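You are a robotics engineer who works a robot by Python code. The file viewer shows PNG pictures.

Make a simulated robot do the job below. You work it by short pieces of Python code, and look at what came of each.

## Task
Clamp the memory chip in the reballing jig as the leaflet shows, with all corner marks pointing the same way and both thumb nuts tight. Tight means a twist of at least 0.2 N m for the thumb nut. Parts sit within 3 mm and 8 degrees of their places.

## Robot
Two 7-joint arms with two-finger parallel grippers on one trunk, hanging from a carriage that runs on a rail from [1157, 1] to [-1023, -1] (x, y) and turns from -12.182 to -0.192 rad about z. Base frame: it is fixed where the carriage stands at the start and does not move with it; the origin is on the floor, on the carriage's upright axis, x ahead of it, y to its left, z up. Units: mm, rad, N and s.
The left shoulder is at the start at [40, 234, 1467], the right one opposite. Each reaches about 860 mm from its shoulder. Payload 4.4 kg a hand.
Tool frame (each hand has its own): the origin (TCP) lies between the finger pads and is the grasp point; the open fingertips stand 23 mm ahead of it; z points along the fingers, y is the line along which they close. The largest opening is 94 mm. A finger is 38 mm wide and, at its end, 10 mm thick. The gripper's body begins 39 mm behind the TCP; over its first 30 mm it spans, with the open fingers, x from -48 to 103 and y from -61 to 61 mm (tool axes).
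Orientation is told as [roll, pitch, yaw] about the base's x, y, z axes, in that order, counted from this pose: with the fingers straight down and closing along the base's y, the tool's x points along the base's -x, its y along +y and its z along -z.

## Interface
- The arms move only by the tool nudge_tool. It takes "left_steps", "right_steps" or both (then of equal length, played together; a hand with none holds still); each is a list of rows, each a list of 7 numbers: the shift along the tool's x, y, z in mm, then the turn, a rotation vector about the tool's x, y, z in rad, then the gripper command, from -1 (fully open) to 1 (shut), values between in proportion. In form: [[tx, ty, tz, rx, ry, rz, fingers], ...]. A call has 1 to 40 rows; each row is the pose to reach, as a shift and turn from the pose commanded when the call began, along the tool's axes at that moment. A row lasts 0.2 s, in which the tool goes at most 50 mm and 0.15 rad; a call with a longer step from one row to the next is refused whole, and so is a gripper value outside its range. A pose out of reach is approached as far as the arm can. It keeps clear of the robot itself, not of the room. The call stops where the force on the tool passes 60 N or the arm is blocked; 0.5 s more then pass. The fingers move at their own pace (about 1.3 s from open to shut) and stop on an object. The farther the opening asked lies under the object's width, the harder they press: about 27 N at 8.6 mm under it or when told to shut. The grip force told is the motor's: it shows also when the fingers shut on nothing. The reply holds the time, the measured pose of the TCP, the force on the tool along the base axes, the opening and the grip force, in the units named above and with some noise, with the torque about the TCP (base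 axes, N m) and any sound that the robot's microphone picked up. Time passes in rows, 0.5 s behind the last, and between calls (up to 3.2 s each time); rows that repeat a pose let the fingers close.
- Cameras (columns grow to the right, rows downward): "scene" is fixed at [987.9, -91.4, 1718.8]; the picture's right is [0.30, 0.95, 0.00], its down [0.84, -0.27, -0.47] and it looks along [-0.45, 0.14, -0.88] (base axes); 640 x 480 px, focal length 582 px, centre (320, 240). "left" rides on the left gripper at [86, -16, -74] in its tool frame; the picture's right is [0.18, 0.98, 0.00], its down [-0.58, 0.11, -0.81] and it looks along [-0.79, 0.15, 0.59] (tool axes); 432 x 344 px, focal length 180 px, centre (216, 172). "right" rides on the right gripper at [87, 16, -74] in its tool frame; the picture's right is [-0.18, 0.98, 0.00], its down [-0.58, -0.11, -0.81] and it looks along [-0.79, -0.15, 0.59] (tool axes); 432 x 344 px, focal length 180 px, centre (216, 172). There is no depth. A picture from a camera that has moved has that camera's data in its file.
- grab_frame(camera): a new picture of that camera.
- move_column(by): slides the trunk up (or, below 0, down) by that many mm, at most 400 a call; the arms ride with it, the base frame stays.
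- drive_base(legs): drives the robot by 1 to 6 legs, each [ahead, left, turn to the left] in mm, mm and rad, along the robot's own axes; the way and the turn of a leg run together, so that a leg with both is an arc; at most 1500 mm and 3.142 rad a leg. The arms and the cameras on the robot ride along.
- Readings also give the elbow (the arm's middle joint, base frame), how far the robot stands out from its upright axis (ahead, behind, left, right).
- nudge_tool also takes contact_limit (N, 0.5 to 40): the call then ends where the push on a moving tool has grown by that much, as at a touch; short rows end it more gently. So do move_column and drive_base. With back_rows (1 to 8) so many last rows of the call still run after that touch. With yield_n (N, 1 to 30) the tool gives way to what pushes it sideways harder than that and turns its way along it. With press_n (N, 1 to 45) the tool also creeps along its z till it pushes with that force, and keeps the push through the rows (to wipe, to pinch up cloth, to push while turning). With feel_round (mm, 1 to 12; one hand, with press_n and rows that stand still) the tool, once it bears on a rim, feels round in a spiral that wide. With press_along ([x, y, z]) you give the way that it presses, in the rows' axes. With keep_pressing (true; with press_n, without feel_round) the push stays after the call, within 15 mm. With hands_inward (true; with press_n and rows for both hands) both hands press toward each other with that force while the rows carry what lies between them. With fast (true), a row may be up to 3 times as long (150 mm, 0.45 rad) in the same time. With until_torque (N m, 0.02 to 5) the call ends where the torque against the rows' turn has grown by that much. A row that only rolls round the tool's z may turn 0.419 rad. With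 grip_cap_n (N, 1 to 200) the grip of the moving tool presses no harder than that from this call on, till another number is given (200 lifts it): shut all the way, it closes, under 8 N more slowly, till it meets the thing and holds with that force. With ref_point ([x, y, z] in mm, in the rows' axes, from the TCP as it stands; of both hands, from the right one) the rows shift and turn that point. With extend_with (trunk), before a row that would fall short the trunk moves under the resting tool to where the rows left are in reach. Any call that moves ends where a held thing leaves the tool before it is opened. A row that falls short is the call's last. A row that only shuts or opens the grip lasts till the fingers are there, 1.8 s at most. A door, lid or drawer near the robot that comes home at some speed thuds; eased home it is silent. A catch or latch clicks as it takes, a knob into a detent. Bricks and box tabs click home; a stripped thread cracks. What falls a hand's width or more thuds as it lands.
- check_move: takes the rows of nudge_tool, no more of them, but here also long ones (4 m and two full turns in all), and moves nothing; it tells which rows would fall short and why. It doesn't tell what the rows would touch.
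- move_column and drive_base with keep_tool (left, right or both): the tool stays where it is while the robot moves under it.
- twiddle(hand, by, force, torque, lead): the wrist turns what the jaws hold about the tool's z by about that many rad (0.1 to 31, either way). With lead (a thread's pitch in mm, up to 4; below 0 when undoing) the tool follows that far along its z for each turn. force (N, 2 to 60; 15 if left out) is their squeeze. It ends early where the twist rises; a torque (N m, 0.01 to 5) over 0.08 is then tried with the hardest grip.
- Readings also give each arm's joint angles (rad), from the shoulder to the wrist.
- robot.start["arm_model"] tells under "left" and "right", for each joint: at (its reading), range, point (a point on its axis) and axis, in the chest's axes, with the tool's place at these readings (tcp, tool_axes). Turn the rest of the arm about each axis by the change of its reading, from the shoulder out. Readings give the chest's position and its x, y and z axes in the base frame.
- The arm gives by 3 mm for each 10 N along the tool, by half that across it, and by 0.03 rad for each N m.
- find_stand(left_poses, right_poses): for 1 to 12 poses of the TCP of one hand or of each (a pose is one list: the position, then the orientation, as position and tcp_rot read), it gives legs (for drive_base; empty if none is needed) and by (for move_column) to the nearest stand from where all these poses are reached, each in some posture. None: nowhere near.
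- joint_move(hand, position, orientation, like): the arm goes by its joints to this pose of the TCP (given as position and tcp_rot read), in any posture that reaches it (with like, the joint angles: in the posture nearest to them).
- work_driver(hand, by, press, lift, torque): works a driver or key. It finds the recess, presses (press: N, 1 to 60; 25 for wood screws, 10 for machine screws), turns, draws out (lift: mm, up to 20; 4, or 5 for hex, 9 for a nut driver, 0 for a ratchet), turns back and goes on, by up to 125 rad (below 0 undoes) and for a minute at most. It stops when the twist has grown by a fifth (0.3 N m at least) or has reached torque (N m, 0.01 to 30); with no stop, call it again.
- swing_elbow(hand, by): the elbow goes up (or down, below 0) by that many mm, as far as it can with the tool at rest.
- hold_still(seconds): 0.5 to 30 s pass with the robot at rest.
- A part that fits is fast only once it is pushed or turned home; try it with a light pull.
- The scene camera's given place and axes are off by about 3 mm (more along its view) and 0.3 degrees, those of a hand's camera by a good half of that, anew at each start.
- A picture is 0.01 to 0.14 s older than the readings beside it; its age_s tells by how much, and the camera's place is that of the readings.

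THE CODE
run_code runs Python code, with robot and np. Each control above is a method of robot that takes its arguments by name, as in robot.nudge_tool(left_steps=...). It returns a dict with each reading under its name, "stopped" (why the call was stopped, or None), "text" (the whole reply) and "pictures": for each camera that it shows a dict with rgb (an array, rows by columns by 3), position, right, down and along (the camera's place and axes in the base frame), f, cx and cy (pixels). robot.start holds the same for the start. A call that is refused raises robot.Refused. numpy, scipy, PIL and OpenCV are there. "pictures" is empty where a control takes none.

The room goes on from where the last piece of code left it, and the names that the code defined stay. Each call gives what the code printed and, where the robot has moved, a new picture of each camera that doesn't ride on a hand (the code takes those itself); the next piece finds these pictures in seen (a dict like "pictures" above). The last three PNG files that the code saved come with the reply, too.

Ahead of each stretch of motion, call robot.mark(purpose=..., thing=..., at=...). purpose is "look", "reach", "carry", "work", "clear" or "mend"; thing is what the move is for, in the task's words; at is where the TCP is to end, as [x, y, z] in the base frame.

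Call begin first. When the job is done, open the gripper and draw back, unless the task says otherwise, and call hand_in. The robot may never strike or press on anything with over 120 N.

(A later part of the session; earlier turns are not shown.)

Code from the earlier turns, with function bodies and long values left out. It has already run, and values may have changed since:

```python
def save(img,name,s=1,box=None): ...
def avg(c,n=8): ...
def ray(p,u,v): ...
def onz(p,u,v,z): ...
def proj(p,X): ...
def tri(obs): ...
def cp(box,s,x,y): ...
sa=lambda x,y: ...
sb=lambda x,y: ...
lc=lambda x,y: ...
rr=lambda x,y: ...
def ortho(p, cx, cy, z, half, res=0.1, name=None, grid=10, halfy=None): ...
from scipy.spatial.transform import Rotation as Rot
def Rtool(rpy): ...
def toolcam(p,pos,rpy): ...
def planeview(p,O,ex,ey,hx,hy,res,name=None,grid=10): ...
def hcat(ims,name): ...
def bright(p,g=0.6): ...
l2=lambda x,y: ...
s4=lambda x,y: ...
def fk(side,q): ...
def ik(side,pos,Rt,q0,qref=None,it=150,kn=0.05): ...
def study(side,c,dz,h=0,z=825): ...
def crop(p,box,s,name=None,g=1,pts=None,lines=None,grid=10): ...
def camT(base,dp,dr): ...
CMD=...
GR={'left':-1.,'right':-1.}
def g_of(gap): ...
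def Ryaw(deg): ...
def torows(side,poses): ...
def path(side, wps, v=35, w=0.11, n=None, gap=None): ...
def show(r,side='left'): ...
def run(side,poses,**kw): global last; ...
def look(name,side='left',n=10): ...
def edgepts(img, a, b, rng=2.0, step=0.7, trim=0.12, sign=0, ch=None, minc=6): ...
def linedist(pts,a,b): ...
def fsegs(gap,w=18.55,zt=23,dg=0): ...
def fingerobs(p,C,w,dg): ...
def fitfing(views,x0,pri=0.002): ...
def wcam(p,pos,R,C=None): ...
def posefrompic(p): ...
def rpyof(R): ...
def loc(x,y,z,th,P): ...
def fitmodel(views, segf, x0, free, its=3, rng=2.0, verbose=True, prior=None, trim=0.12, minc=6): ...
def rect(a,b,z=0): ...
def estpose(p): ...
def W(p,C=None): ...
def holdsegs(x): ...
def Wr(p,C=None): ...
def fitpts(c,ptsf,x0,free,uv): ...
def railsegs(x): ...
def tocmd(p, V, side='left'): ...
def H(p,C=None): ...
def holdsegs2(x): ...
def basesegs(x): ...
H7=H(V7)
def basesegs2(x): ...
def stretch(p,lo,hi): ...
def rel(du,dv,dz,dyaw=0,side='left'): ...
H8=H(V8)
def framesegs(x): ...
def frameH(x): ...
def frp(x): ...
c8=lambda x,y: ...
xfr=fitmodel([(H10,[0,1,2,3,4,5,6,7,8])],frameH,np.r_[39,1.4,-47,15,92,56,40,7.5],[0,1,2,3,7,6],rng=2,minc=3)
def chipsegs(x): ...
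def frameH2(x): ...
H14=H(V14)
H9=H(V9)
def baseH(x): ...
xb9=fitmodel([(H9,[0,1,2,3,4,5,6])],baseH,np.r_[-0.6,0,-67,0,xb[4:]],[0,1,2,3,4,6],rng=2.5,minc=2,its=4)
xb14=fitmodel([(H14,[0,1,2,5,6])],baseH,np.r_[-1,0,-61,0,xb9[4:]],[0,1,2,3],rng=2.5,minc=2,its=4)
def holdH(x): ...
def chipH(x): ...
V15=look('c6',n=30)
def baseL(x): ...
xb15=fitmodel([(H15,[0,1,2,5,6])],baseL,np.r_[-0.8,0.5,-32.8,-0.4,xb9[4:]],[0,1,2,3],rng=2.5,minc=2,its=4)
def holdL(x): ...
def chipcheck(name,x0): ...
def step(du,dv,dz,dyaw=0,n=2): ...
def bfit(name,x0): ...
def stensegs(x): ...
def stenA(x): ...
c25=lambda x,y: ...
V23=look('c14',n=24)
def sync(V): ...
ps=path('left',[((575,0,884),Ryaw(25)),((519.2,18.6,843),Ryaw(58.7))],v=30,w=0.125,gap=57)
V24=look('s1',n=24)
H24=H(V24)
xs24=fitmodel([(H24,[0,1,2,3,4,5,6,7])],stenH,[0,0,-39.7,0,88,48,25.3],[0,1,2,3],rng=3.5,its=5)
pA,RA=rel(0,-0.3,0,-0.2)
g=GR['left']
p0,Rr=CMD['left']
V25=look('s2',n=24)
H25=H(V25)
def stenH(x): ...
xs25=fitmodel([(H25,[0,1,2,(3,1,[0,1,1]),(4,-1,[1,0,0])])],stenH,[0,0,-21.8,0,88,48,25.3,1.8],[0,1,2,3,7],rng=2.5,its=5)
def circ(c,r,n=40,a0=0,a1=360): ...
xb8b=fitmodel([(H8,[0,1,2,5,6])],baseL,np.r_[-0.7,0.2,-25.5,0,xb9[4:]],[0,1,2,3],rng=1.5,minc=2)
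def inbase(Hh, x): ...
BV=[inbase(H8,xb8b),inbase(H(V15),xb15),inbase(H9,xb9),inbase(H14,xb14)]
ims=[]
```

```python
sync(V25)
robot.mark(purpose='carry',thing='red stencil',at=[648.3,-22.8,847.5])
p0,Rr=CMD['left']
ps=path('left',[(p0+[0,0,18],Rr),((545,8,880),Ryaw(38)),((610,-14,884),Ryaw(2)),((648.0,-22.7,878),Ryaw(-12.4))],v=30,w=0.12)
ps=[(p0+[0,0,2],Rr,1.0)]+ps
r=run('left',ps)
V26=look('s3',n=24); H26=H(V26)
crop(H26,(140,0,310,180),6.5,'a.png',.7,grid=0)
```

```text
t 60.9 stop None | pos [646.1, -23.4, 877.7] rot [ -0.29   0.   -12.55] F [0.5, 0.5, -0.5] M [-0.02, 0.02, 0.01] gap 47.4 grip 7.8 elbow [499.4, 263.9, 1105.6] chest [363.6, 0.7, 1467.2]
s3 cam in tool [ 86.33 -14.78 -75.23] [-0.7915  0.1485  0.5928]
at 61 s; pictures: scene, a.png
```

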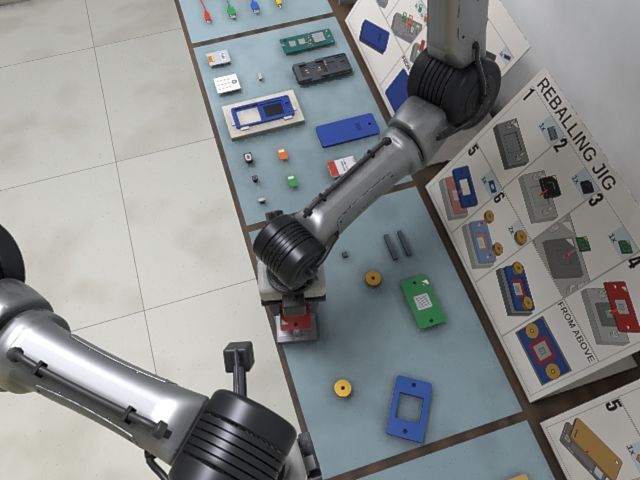

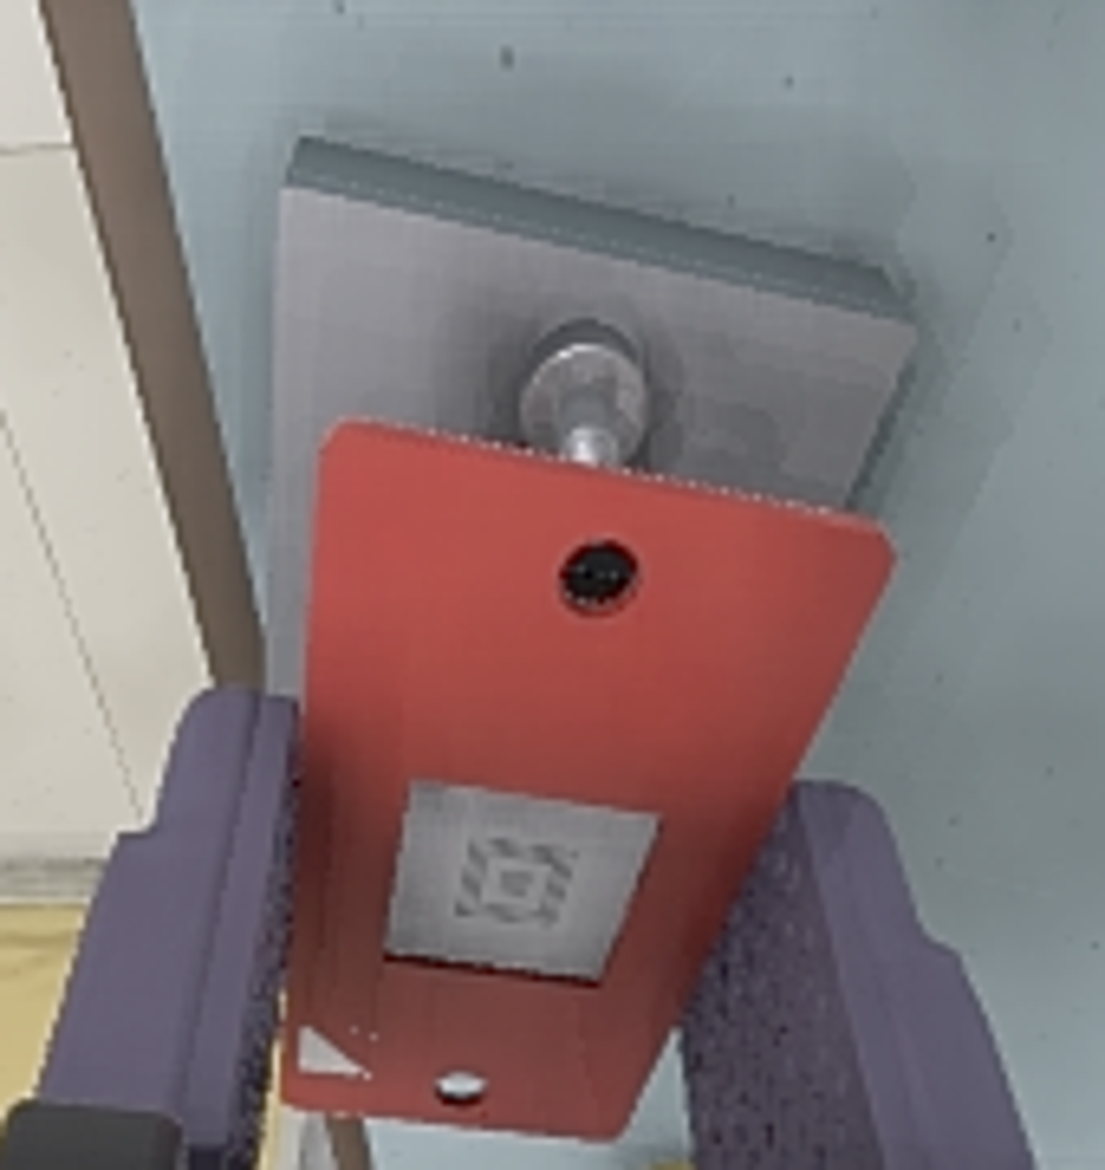

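```python
def baseS(x):
    a,b,p=x[4:7]
    return loc(*x[:4],[((-a/2,b/2,0),(-a/2,-b/2,0)),((-a/2,-b/2,0),(10,-b/2,0)),((-a/2,b/2,0),(-24,b/2,0))])
xb26=fitmodel([(H26,[0,1,2])],baseS,np.r_[1.5,0.5,-61,0,xb9[4:]],[0,1,2,3],rng=3,minc=2,its=5)
xs26=fitmodel([(H26,[0,1,2,(3,1,[-1,1,1])])],stenH,xs25,[0,1,2,3],rng=1.5,its=3)
L=[proj(H26,circ(loc(*xb26[:4],(-36,0,z)),r)) for z,r in ((0,6.3),(5.5,6.3),(6,2.8))]+[proj(H26,circ(loc(*xs25[:4],(u,0,0)),3.4)) for u in (-36,36)]
crop(H26,(175,15,290,105),10,'a.png',.8,grid=0,lines=L+[proj(H26,s) for s in baseS(xb26)]+[proj(H26,s) for s in stenH(xs25)])
```

```text
res [(0, 0, 109, 0.0, 0.16), (0, 1, 89, -0.01, 0.52), (0, 2, 41, -0.01, 0.35)]
  x [  1.83   0.66 -60.84   0.13  96.31  64.    41.62  15.15   3.4 ]
  res [(0, 0, 35, -0.0, 0.17), (0, 1, 35, 0.0, 0.16), (0, 2, 34, 0.0, 0.14), (0, 3, 86, 0.0, 0.29)]
  x [ 9.500e-01 -8.000e-02 -2.187e+01  6.000e-02  8.800e+01  4.800e+01
  2.530e+01  2.080e+00]
at 61 s; pictures: a.png
```

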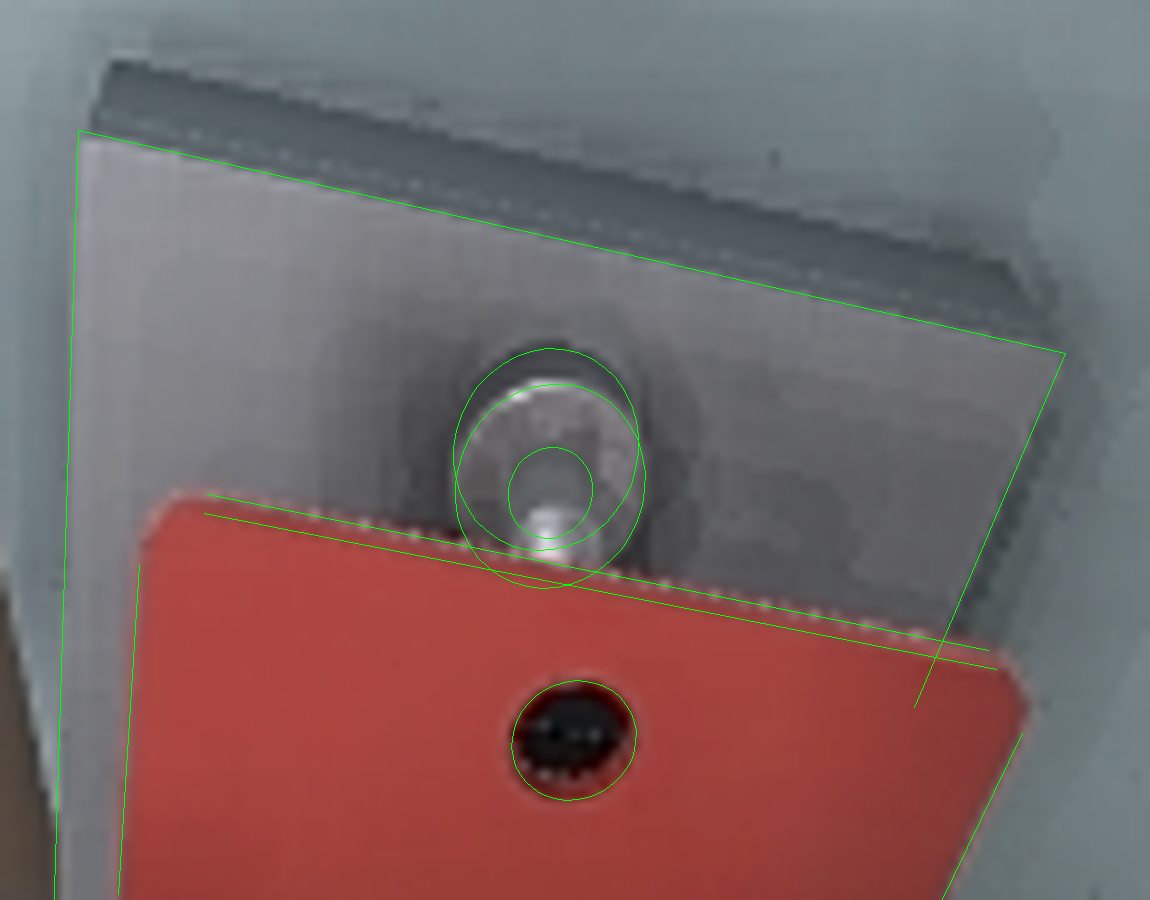

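```python
pA,RA=rel(1.1,0.75,0,0.1); g=1.0
zs=[-3,-6.5,-9,-10.5,-11.7,-13,-14.5,-17,-20,-23,-26,-28.5,-30,-31,-32,-33]
r=run('left',[(pA+[0,0,z],RA,g) for z in zs],contact_limit=3)
V27=look('s4',n=24); H27=H(V27)
dz=V26['tcp'][2]-V27['tcp'][2]
xb27=fitmodel([(H27,[0,1,2])],baseS,np.r_[0.7,0,-60.8+dz,0,xb9[4:]],[0,1,2,3],rng=3,minc=2,its=5)
xs27=fitmodel([(H27,[0,1,2,(3,1,[-1,1,1])])],stenH,xs25,[0,1,2,3],rng=2,its=3)
crop(H27,(140,10,310,190),6.5,'a.png',.7,grid=0)
```

```text
t 63.6 stop stopped in row 11 (left hand): the force on the tool changed by as much as was asked; the commanded pose now lies on the row's line, as far along as the tool got | pos [649.3, -21.8, 855.4] rot [ -0.17   0.   -12.55] F [0.3, 0.8, -1.8] M [-0.06, 0.01, 0.02] gap 47.4 grip 8.0 elbow [500.8, 258.4, 1104.9] chest [363.7, 0.7, 1467.2]
s4 cam in tool [ 87.69 -15.44 -75.15] [-0.7922  0.15    0.5915]
  res [(0, 0, 126, 0.0, 0.18), (0, 1, 84, -0.13, 0.48), (0, 2, 42, 0.05, 0.6)]
  x [  0.26  -0.45 -38.25   0.28  96.31  64.    41.62  15.15   3.4 ]
  res [(0, 0, 35, 0.17, 0.13), (0, 1, 33, 1.07, 0.65), (0, 2, 34, 0.25, 0.17), (0, 3, 86, -0.09, 0.26)]
  x [ 1.200e+00 -8.000e-02 -2.132e+01  4.000e-02  8.800e+01  4.800e+01
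  2.530e+01  2.080e+00]
at 64 s; pictures: scene, a.png
```

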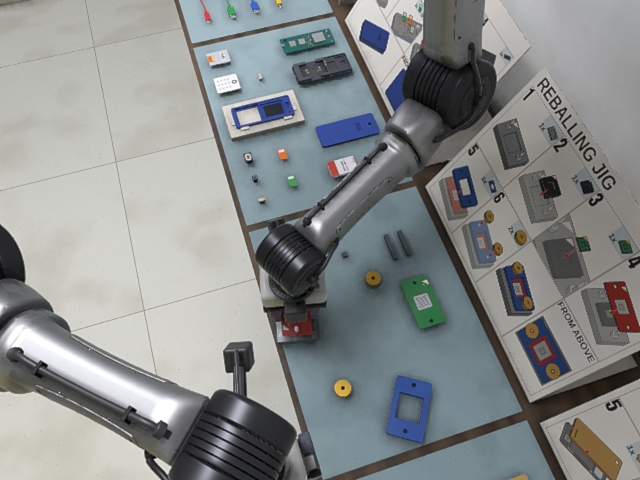

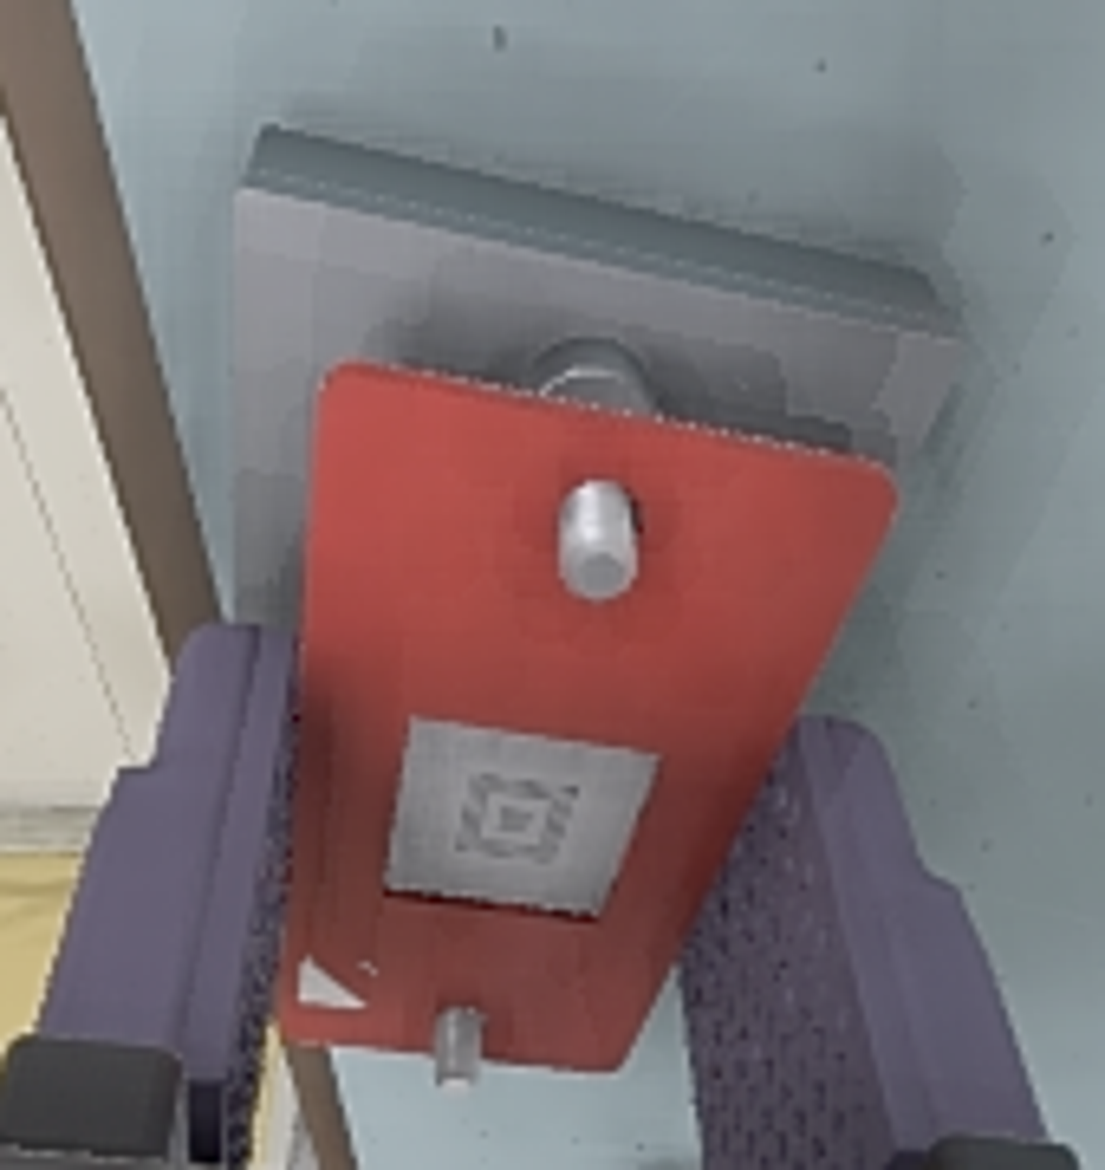

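```python
pA,RA=rel(-0.5,-0.45,0,0.15); g=1.0
zs=[-1,-3,-5,-6.8,-8,-9,-10,-11]
r=run('left',[(pA+[0,0,z],RA,g) for z in zs],contact_limit=5)
V28=look('s5',n=24); H28=H(V28)
dz=V27['tcp'][2]-V28['tcp'][2]
xb28=fitmodel([(H28,[0,1,2])],baseS,np.r_[0.7,0,-38.2+dz,0,xb9[4:]],[0,1,2,3],rng=3,minc=2,its=5)
xs28=fitmodel([(H28,[0,1,2,(3,1,[-1,1,1])])],stenH,xs27,[0,1,2,3],rng=2,its=3)
crop(H28,(140,20,310,190),6.5,'a.png',.7,grid=0)
```

```text
t 65.4 stop None | pos [648.8, -23.1, 848.5] rot [ -0.17  -0.11 -12.55] F [-1.3, 0.8, 2.4] M [-0.01, -0.1, -0.01] gap 47.4 grip 7.8 elbow [496.7, 253.8, 1102.0] chest [363.6, 0.7, 1467.2]
s5 cam in tool [ 86.41 -14.98 -74.53] [-0.7928  0.149   0.5909]
  res [(0, 0, 108, -0.01, 0.59), (0, 1, 85, 0.01, 0.49), (0, 2, 42, 0.04, 0.43)]
  x [ 3.000e-02  9.000e-01 -3.006e+01  7.800e-01  9.631e+01  6.400e+01
  4.162e+01  1.515e+01  3.400e+00]
  res [(0, 0, 35, 0.26, 0.1), (0, 1, 33, 1.07, 0.44), (0, 2, 34, 0.34, 0.1), (0, 3, 86, -0.09, 0.21)]
  x [ 1.150e+00  4.000e-02 -2.127e+01  2.000e-01  8.800e+01  4.800e+01
  2.530e+01  2.080e+00]
at 65 s; pictures: scene, a.png
```

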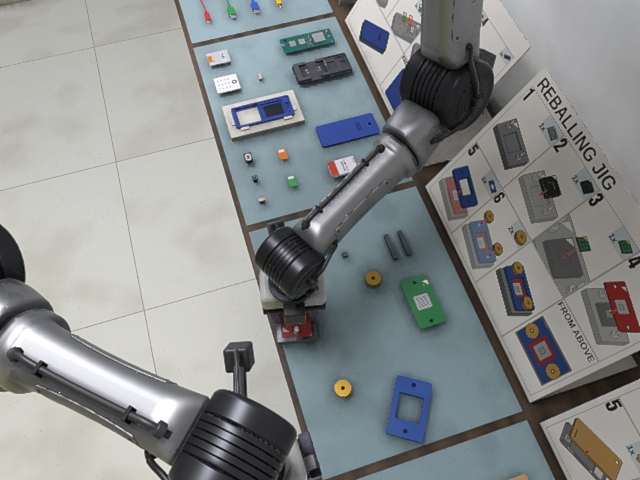

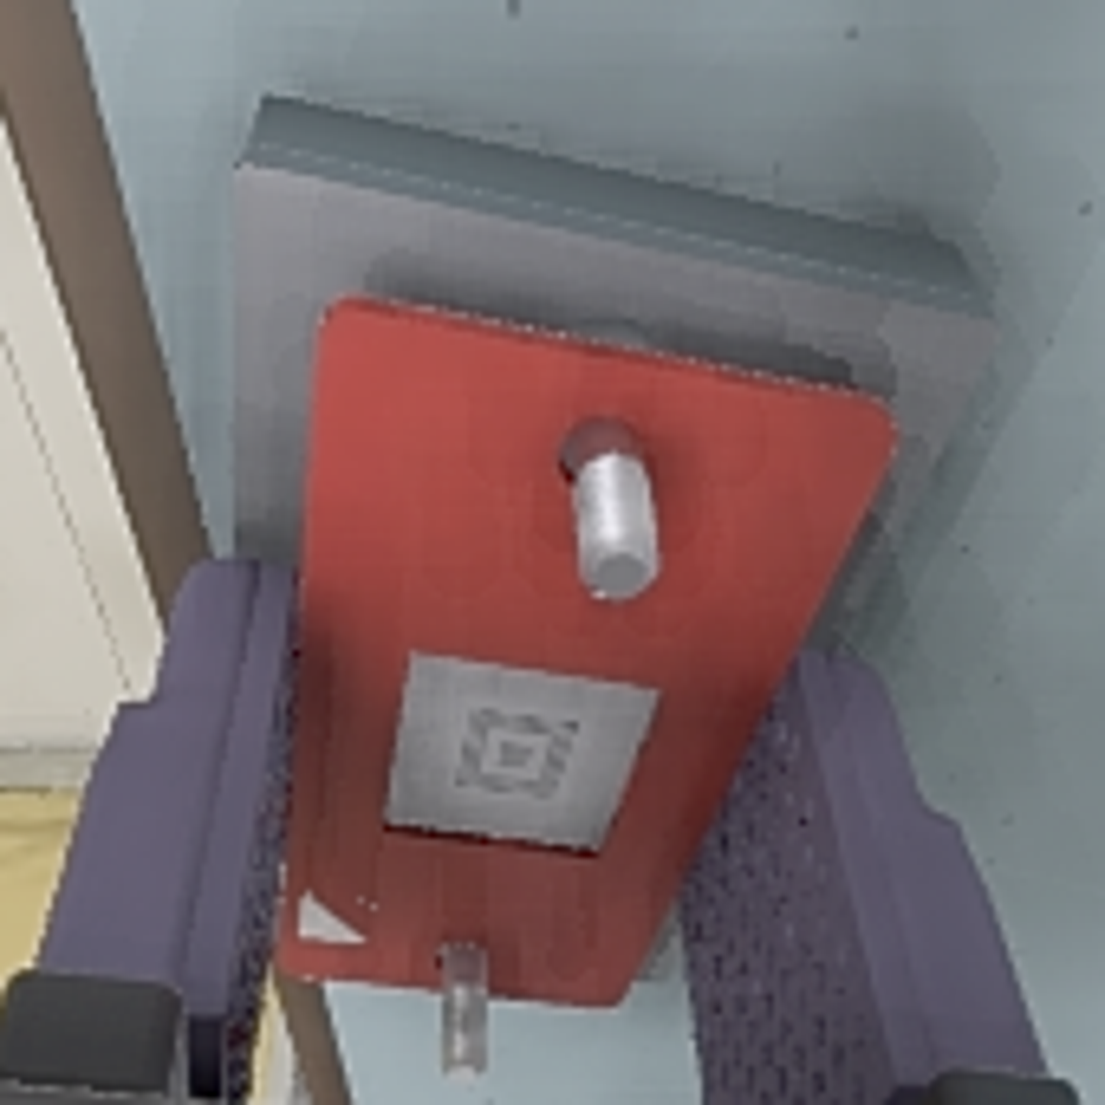

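```python
robot.mark(purpose='clear',thing='red stencil',at=[648.8,-23,882])
p0,Rr=CMD['left']
ps=[(p0,Rr,g_of(56))]*3+[(p0+[0,0,z],Rr,g_of(56)) for z in (4,12,24,36)]
r=run('left',ps)
V29=look('s6',n=24); H29=H(V29); sync(V29)
crop(H29,(140,0,310,160),6.5,'a.png',.7,grid=0)
xb29=fitmodel([(H29,[0,1,2])],baseH,np.r_[0.3,0.5,-64.5,0.3,xb9[4:]],[0,1,2,3],rng=3,minc=2,its=5)
def stenF(x):
    a,b,w,h=x[4:8]
    return loc(*x[:4],[((-a/2+3,-b/2,0),(20,-b/2,0)),((a/2,b/2-3,0),(a/2,8,0)),((a/2-3,b/2,0),(-a/2+3,b/2,0)),((-a/2,b/2-3,-h),(-a/2,-b/2+3,-h)),((a/2,-7,0),(a/2,-19,0))])
xs29=fitmodel([(H29,[0,1,2,(3,1,[-1,1,1]),4])],stenF,np.r_[xb29[:2],xb29[2]+8,xb29[3],xs25[4:]],[0,1,2,3],rng=2,its=4)
print('stencil top above base',xs29[2]-xb29[2])
```

```text
t 68.3 stop None | pos [647.6, -23.0, 882.1] rot [ -0.17  -0.11 -12.55] F [-0.7, 0.6, -0.3] M [0.01, -0.01, 0.0] gap 56.6 grip 0.0 elbow [498.2, 261.8, 1103.2] chest [363.7, 0.6, 1467.2]
s6 cam in tool [ 86.56 -15.22 -74.83] [-0.7929  0.1478  0.5911]
  res [(0, 0, 109, 0.01, 0.16), (0, 1, 100, 0.0, 0.46), (0, 2, 89, 0.01, 0.3)]
  x [  0.57   0.81 -63.88   0.16  96.31  64.    41.62  15.15   3.4 ]
  res [(0, 0, 84, 0.19, 0.3), (0, 1, 13, 0.1, 0.16), (0, 2, 99, 0.21, 0.25), (0, 3, 71, -0.09, 0.25), (0, 4, 13, 0.09, 0.16)]
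  x [  1.32   0.39 -56.31   0.2   88.    48.    25.3    2.08]
stencil top above base 7.574722500161229
at 68 s; pictures: scene, a.png
```

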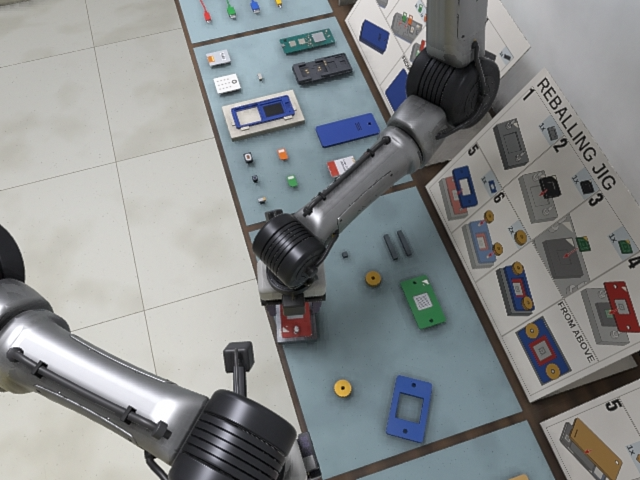

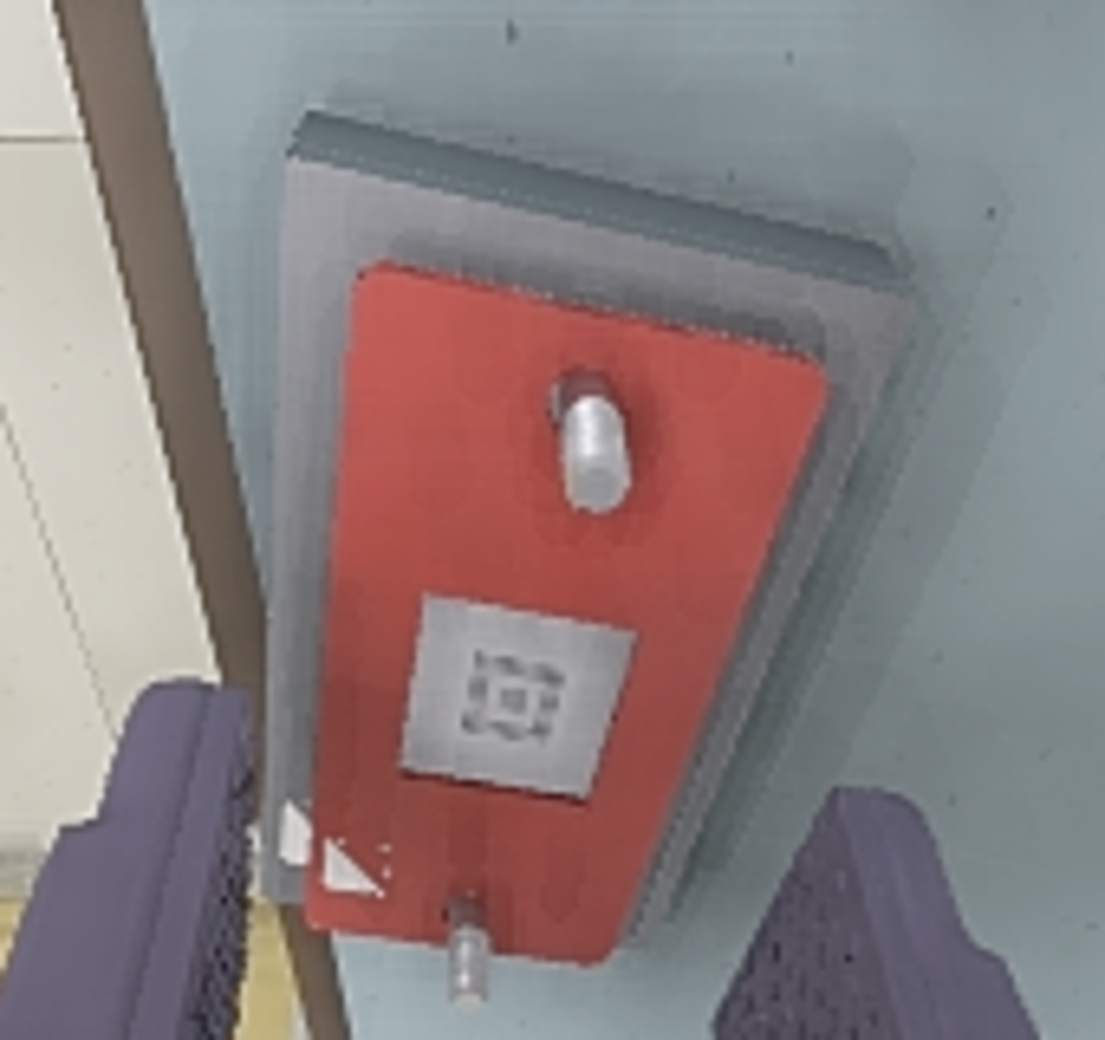

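```python
robot.mark(purpose='reach',thing='blue top frame',at=[848.3,101.6,827])
ps=path('left',[((745,38,886),Ryaw(-22)),((848.3,101.6,850),Ryaw(-32.5))],v=38,gap=66)
print(len(ps),robot.check_move(left_steps=torows('left',ps))['text'])
r=run('left',ps)
V30=look('f1',n=24); H30=H(V30)
def frameG(x):
    a,b,w,h=x[4:8]
    return loc(*x[:4],[((-a/2+5,-b/2,0),(-22,-b/2,0)),((a/2,b/2-8,0),(a/2,-b/2+12,0)),((-22,b/2,0),(-a/2+5,b/2,0)),((-a/2,b/2-5,-h),(-a/2,-b/2+5,-h)),((-a/2,b/2-5,0),(-a/2,-b/2+5,0)),((-w/2,w/2-2,0),(-w/2,-w/2+2,0)),((w/2,-w/2+2,0),(w/2,w/2-2,0))])
xf30=fitmodel([(H30,[0,1,2,3,5])],frameG,np.r_[0,0,-40.5,0,xfr[4:]],[0,1,2,3],rng=3.5,its=5)
xf30=fitmodel([(H30,[0,1,2,3,4,5,6])],frameG,xf30,[0,1,2,3,6,7],rng=1.5,its=3)
crop(H30,(130,10,320,180),6,'a.png',.7,grid=0,lines=[proj(H30,s) for s in frameG(xf30)])
```

```text
9 every row is in reach
t 70.5 stop None | pos [849.2, 104.3, 848.9] rot [ -0.06  -0.17 -32.37] F [-0.5, 0.5, 1.0] M [0.01, -0.02, -0.01] gap 66.6 grip 0.0 elbow [613.4, 279.1, 1158.9] chest [363.7, 0.6, 1467.3]
f1 cam in tool [ 85.29 -16.28 -74.24] [-0.7929  0.1467  0.5915]
  res [(0, 0, 35, 0.13, 0.1), (0, 1, 40, 0.13, 0.23), (0, 2, 33, 0.16, 0.25), (0, 3, 85, -0.08, 0.13), (0, 5, 57, 0.15, 0.35)]
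  x [ 3.000e-02 -3.550e+00 -4.080e+01 -3.000e-02  9.200e+01  5.600e+01
  3.978e+01  7.430e+00]
  res [(0, 0, 35, 0.1, 0.09), (0, 1, 40, 0.2, 0.23), (0, 2, 33, 0.2, 0.25), (0, 3, 84, 0.0, 0.13), (0, 4, 88, -0.1, 0.16), (0, 5, 57, 0.1, 0.35), (0, 6, 45, 0.0, 0.14)]
  x [ 2.100e-01 -3.590e+00 -4.089e+01 -8.000e-02  9.200e+01  5.600e+01
  4.014e+01  7.740e+00]
at 70 s; pictures: scene, a.png
```

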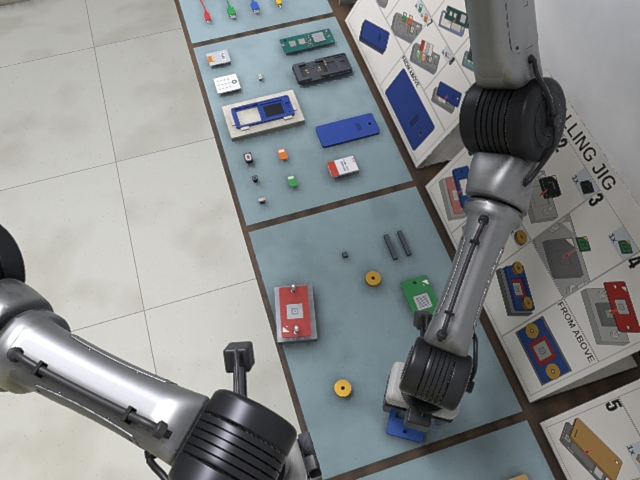

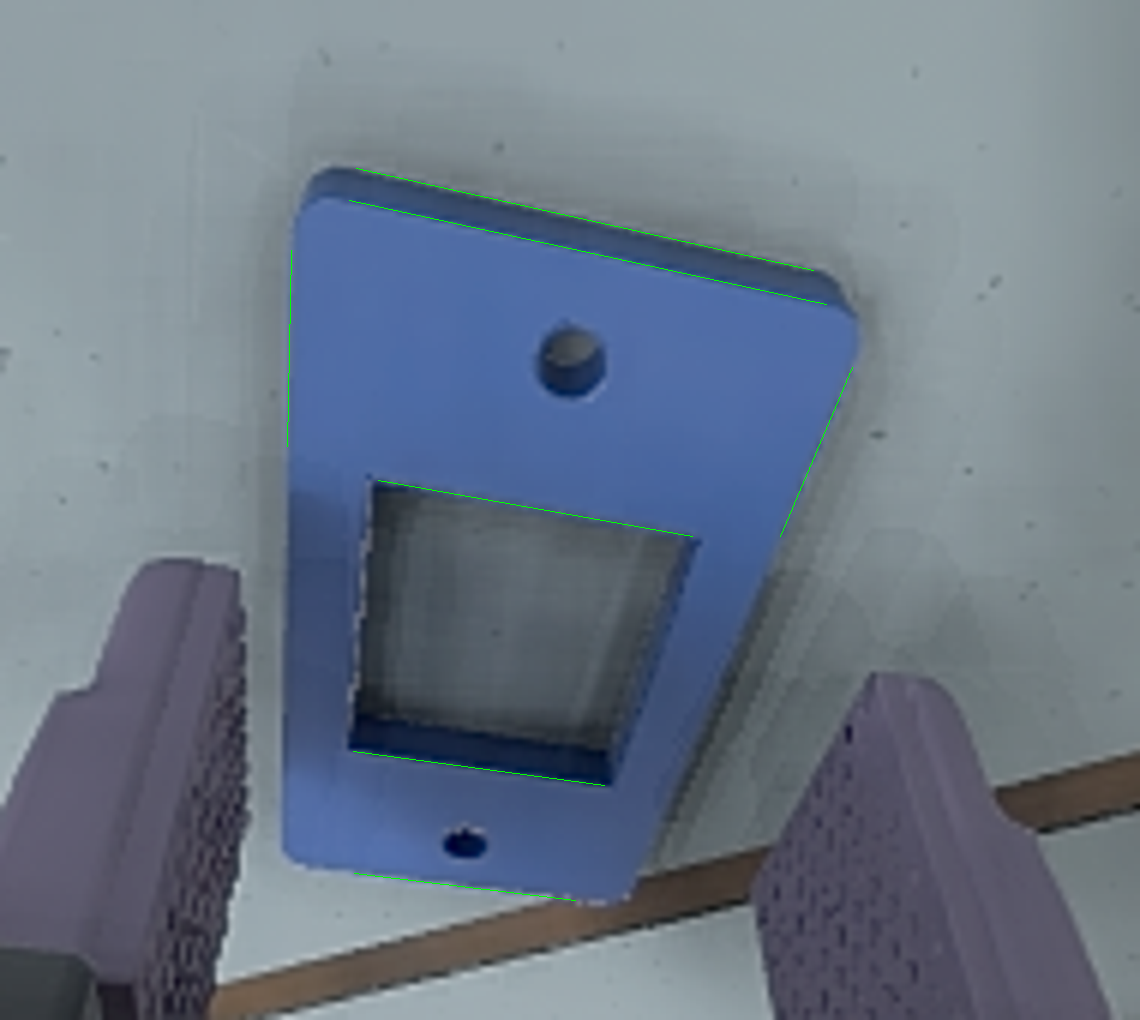

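```python
pA,RA=rel(0.2,-3.6,0,-0.1)
ps=path('left',[(pA+[0,0,-11],RA),(pA+[0,0,-22.7],RA)],v=8)
ps+=[ps[-1]]+[(ps[-1][0],RA,1.0)]*4
r=run('left',ps,grip_cap_n=18)
V31=look('f2',n=24); H31=H(V31)
xf31=fitmodel([(H31,[0,1,2,3,5])],frameG,np.r_[0,0,-18.2,0,xf30[4:]],[0,1,2,3],rng=3.5,its=5)
xf31=fitmodel([(H31,[0,1,2,3,4,5,6])],frameG,xf31,[0,1,2,3],rng=1.5,its=3)
crop(H31,(130,20,320,190),6,'a.png',.7,grid=0,lines=[proj(H31,s) for s in frameG(xf31)]+[proj(H31,circ(loc(*xf31[:4],(u,0,0)),3.4)) for u in (-36,36)])
hcat([planeview(H31,loc(*xf31[:4],(u,0,0)),[1,0,0],[0,1,0],6,6,0.025,None,1) for u in (-36,36)],'b.png')
```

```text
t 73.3 stop None | pos [849.2, 99.4, 825.3] rot [  0.    -0.11 -32.77] F [-0.1, -1.3, 0.0] M [0.05, 0.0, -0.01] gap 55.7 grip 15.9 elbow [616.7, 254.5, 1155.8] chest [363.7, 0.6, 1467.2]
f2 cam in tool [ 87.16 -16.61 -75.27] [-0.7928  0.149   0.591 ]
  res [(0, 0, 37, 0.04, 0.11), (0, 1, 42, 0.34, 0.49), (0, 2, 35, 0.05, 0.27), (0, 3, 97, 0.02, 0.1), (0, 5, 65, -0.24, 0.2)]
  x [ -0.38  -0.1  -16.11   0.11  92.    56.    40.14   7.74]
  res [(0, 0, 37, 0.02, 0.12), (0, 1, 42, 0.29, 0.49), (0, 2, 35, 0.1, 0.25), (0, 3, 97, 0.0, 0.1), (0, 4, 102, 0.0, 0.15), (0, 5, 65, -0.2, 0.21), (0, 6, 50, -0.09, 0.15)]
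  x [-3.900e-01 -1.000e-01 -1.614e+01  9.000e-02  9.200e+01  5.600e+01
  4.014e+01  7.740e+00]
at 73 s; pictures: scene, a.png, b.png
```

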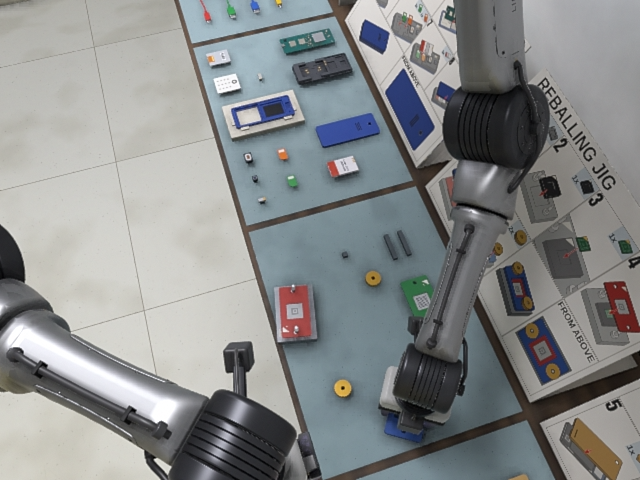

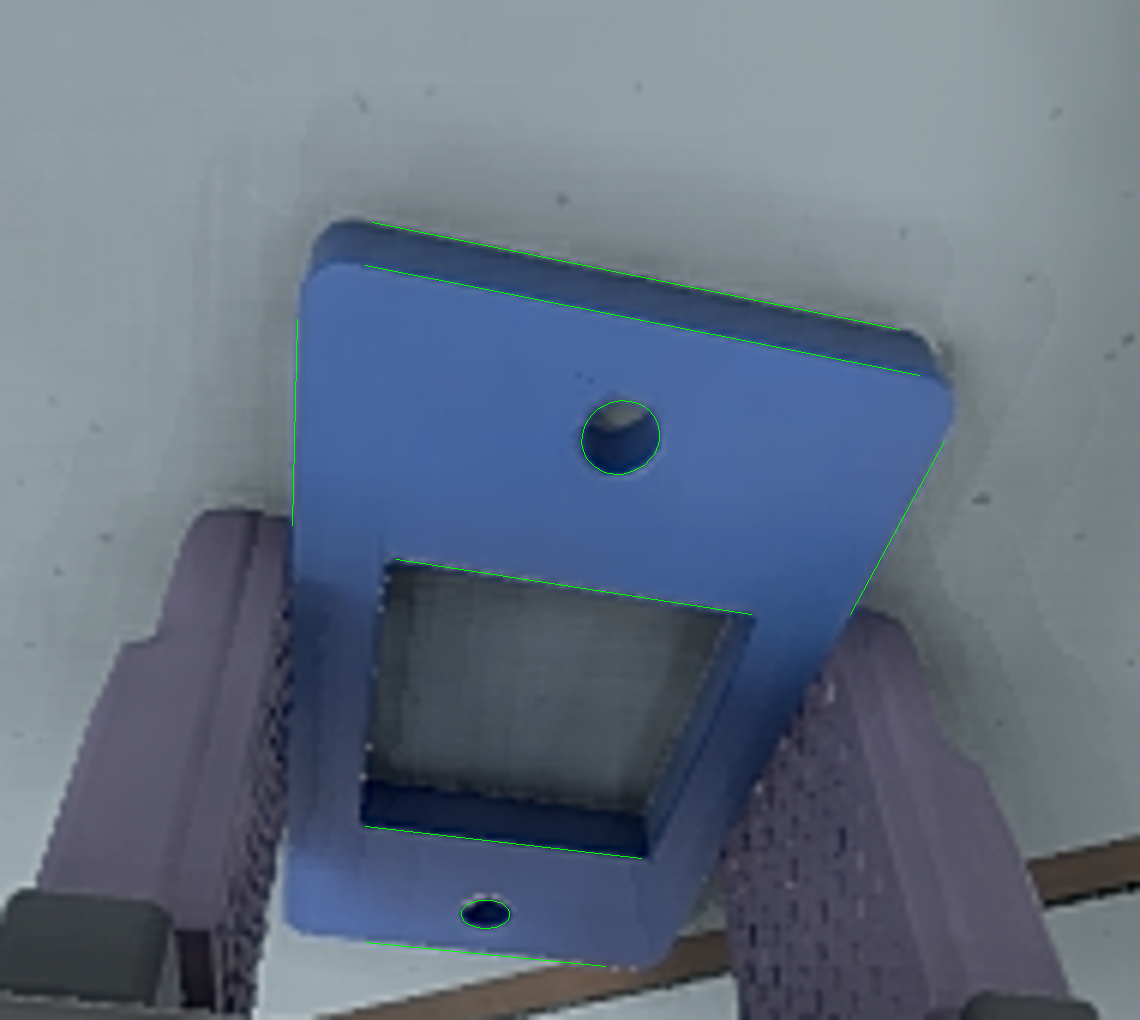

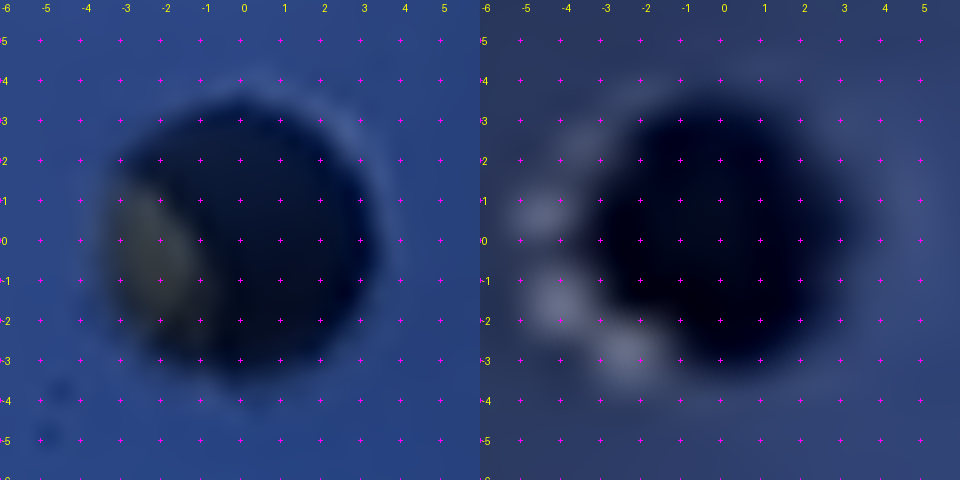

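```python
sync(V31)
robot.mark(purpose='carry',thing='blue top frame',at=[649,-22.6,849.5])
p0,Rr=CMD['left']
ps=path('left',[(p0+[0,0,18],Rr),((790,65,880),Ryaw(-27)),((690,0,886),Ryaw(-16)),((649.3,-22.6,877),Ryaw(-12.4))],v=34)
ps=[(p0+[0,0,2],Rr,1.0)]+ps
r=run('left',ps)
V32=look('f3',n=24); H32=H(V32)
def baseS(x):
    a,b,p=x[4:7]
    return loc(*x[:4],[((-a/2,b/2,0),(-a/2,-b/2,0)),((-a/2,-b/2,0),(-10,-b/2,0)),((-a/2,b/2,0),(-26,b/2,0))])
xb32=fitmodel([(H32,[0,1,2])],baseS,np.r_[-0.4,0,-59.5,0,xb9[4:]],[0,1,2,3],rng=3.5,minc=2,its=5)
xf32=fitmodel([(H32,[0,1,2,3,4,5,6])],frameG,xf31,[0,1,2,3],rng=1.5,its=3)
L=[proj(H32,circ(loc(*xb32[:4],(-36,0,z)),r)) for z,r in ((8,2.9),)]
crop(H32,(140,0,310,180),6.5,'a.png',.7,grid=0,lines=L+[proj(H32,s) for s in baseS(xb32)])
```

```text
t 76.2 stop None | pos [647.0, -25.0, 878.5] rot [ -0.11   0.06 -12.38] F [0.1, 0.3, -0.6] M [0.0, 0.0, 0.02] gap 55.7 grip 15.4 elbow [501.3, 263.2, 1104.2] chest [363.7, 0.7, 1467.4]
f3 cam in tool [ 87.02 -15.44 -74.08] [-0.7924  0.1492  0.5915]
  res [(0, 0, 109, -0.01, 0.21), (0, 1, 51, -0.09, 0.65), (0, 2, 36, -0.07, 0.52)]
  x [  1.49   2.27 -61.05  -0.    96.31  64.    41.62  15.15   3.4 ]
  res [(0, 0, 37, -0.2, 0.32), (0, 1, 43, 0.3, 0.26), (0, 2, 35, -0.1, 0.11), (0, 3, 97, 0.1, 0.2), (0, 4, 85, 0.2, 0.42), (0, 5, 65, -0.3, 0.28), (0, 6, 50, 0.3, 0.19)]
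  x [-7.700e-01 -2.600e-01 -1.582e+01  5.000e-02  9.200e+01  5.600e+01
  4.014e+01  7.740e+00]
at 76 s; pictures: scene, a.png
```

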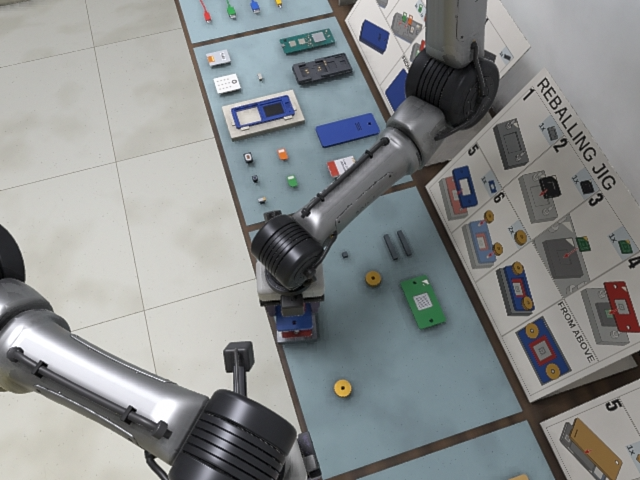

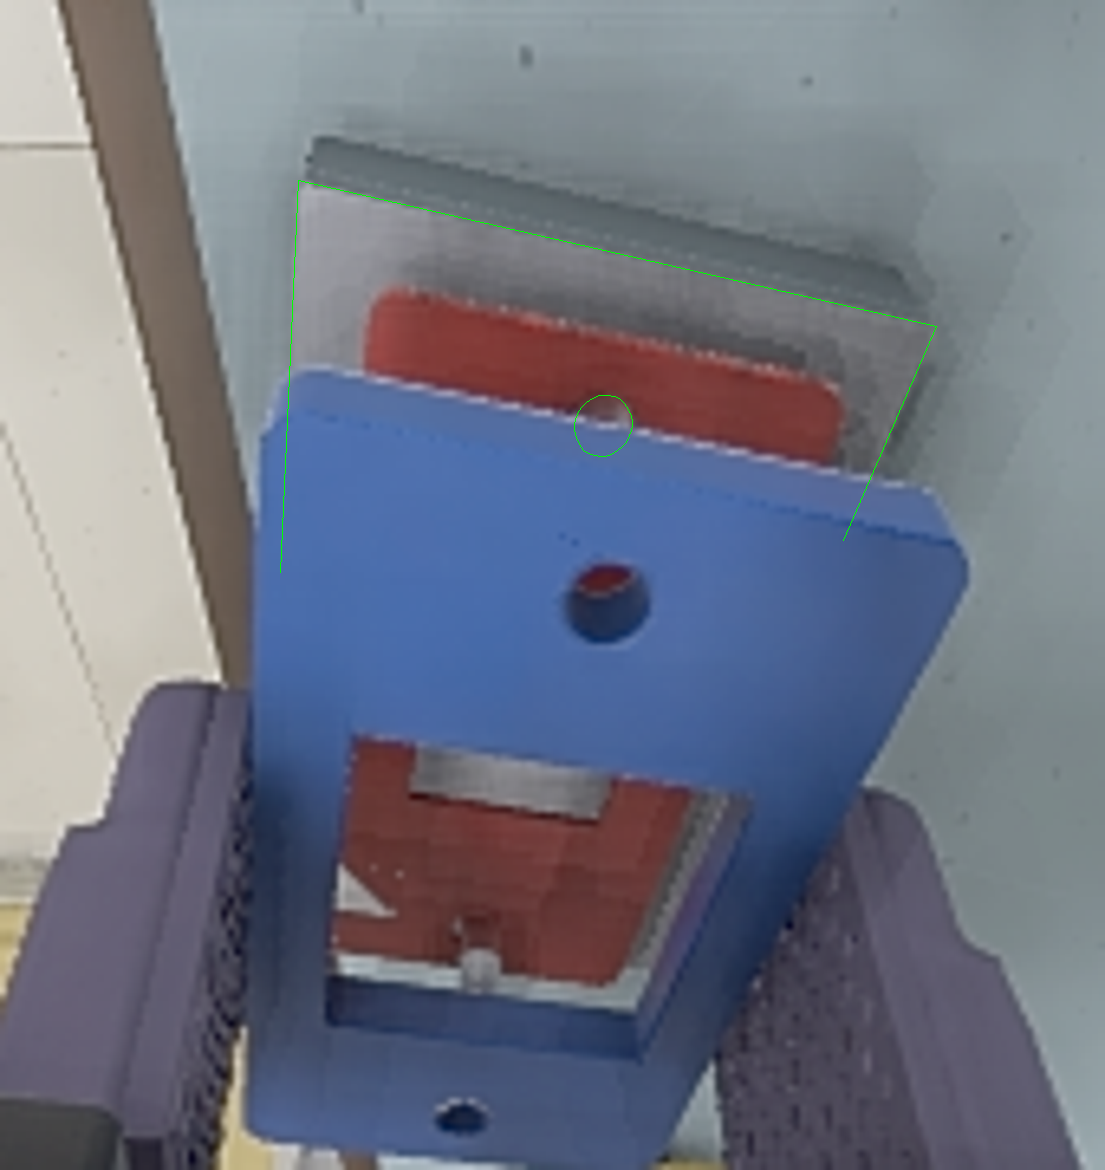

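```python
def baseS2(x):
    a,b,p=x[4:7]
    return loc(*x[:4],[((-a/2,b/2,0),(-a/2,-b/2,0)),((-a/2,-b/2,0),(-29,-b/2,0)),((-a/2,b/2,0),(-31,b/2,0))])
xb32=fitmodel([(H32,[0,1,2])],baseS2,xb32,[0,1,2,3],rng=1.5,minc=2,its=3)
def stenV(x):
    a,b,w,h=x[4:8]
    return loc(*x[:4],[((-a/2+3,-b/2,0),(-35,-b/2,0)),((a/2,b/2-3,0),(a/2,8,0)),((a/2-3,b/2,0),(14,b/2,0)),((-a/2,b/2-3,-h),(-a/2,-b/2+3,-h)),((a/2,-7,0),(a/2,-19,0)),((-35,b/2,0),(-a/2+3,b/2,0))])
xs32=fitmodel([(H32,[0,1,2,(3,1,[-1,1,1]),4,5])],stenV,np.r_[xb32[0]+.75,xb32[1]-.4,xb32[2]+7.6,xb32[3],xs25[4:]],[0,1,2,3],rng=2,its=4)
tu=(xb32[0]+xs32[0]-.75)/2; tv=(xb32[1]+xs32[1]+.42)/2
print(tu,tv)
pA,RA=rel(tu+0.5,tv+0.15,0,0); g=1.0
zs=[-3,-6.5,-9,-10.5,-11.7,-13,-14.5,-17,-20,-23,-26,-28,-29.3,-30.3,-31.3,-32.3]
r=run('left',[(pA+[0,0,z],RA,g) for z in zs],contact_limit=5)
V33=look('f4',n=24); H33=H(V33)
dz=V32['tcp'][2]-V33['tcp'][2]
xb33=fitmodel([(H33,[0,1,2])],baseS2,np.r_[-0.5,0,-61+dz,0,xb9[4:]],[0,1,2,3],rng=3,minc=2,its=5)
xf33=fitmodel([(H33,[0,1,2,3,4,5,6])],frameG,xf31,[0,1,2,3],rng=1.5,its=3)
crop(H33,(140,10,310,190),6.5,'a.png',.7,grid=0)
```

```text
res [(0, 0, 109, 0.0, 0.2), (0, 1, 36, -0.0, 0.24), (0, 2, 30, -0.04, 0.47)]
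  x [  1.57   2.48 -61.34   0.12  96.31  64.    41.62  15.15   3.4 ]
  res [(0, 0, 6, 0.59, 0.07), (0, 1, 13, -0.16, 0.16), (0, 2, 23, 0.14, 0.35), (0, 3, 69, -0.04, 0.56), (0, 4, 13, 0.51, 0.17), (0, 5, 10, 0.11, 0.7)]
  x [  2.26   3.41 -52.88   1.59  88.    48.    25.3    2.08]
1.5404936091418575 3.156586451366923
t 78.0 stop stopped in row 7 (left hand): the force on the tool changed by as much as was asked; the commanded pose now lies on the row's line, as far along as the tool got | pos [650.6, -22.0, 866.8] rot [ -0.11   0.17 -12.49] F [0.4, -1.5, 0.0] M [-0.01, 0.0, 0.0] gap 55.7 grip 15.9 elbow [501.9, 261.6, 1103.3] chest [363.7, 0.6, 1467.3]
f4 cam in tool [ 87.72 -15.33 -76.41] [-0.7925  0.1498  0.5911]
  res [(0, 0, 119, 0.02, 0.16), (0, 1, 39, -0.0, 0.16), (0, 2, 33, -0.05, 0.58)]
  x [ -1.38  -1.27 -51.     0.14  96.31  64.    41.62  15.15   3.4 ]
  res [(0, 0, 37, -0.17, 0.52), (0, 1, 43, 0.3, 0.18), (0, 2, 35, -0.11, 0.11), (0, 3, 97, 0.1, 0.17), (0, 4, 72, 0.18, 0.38), (0, 5, 65, -0.4, 0.29), (0, 6, 50, 0.21, 0.17)]
  x [ -0.75  -0.33 -15.88  -0.11  92.    56.    40.14   7.74]
at 78 s; pictures: scene, a.png
```

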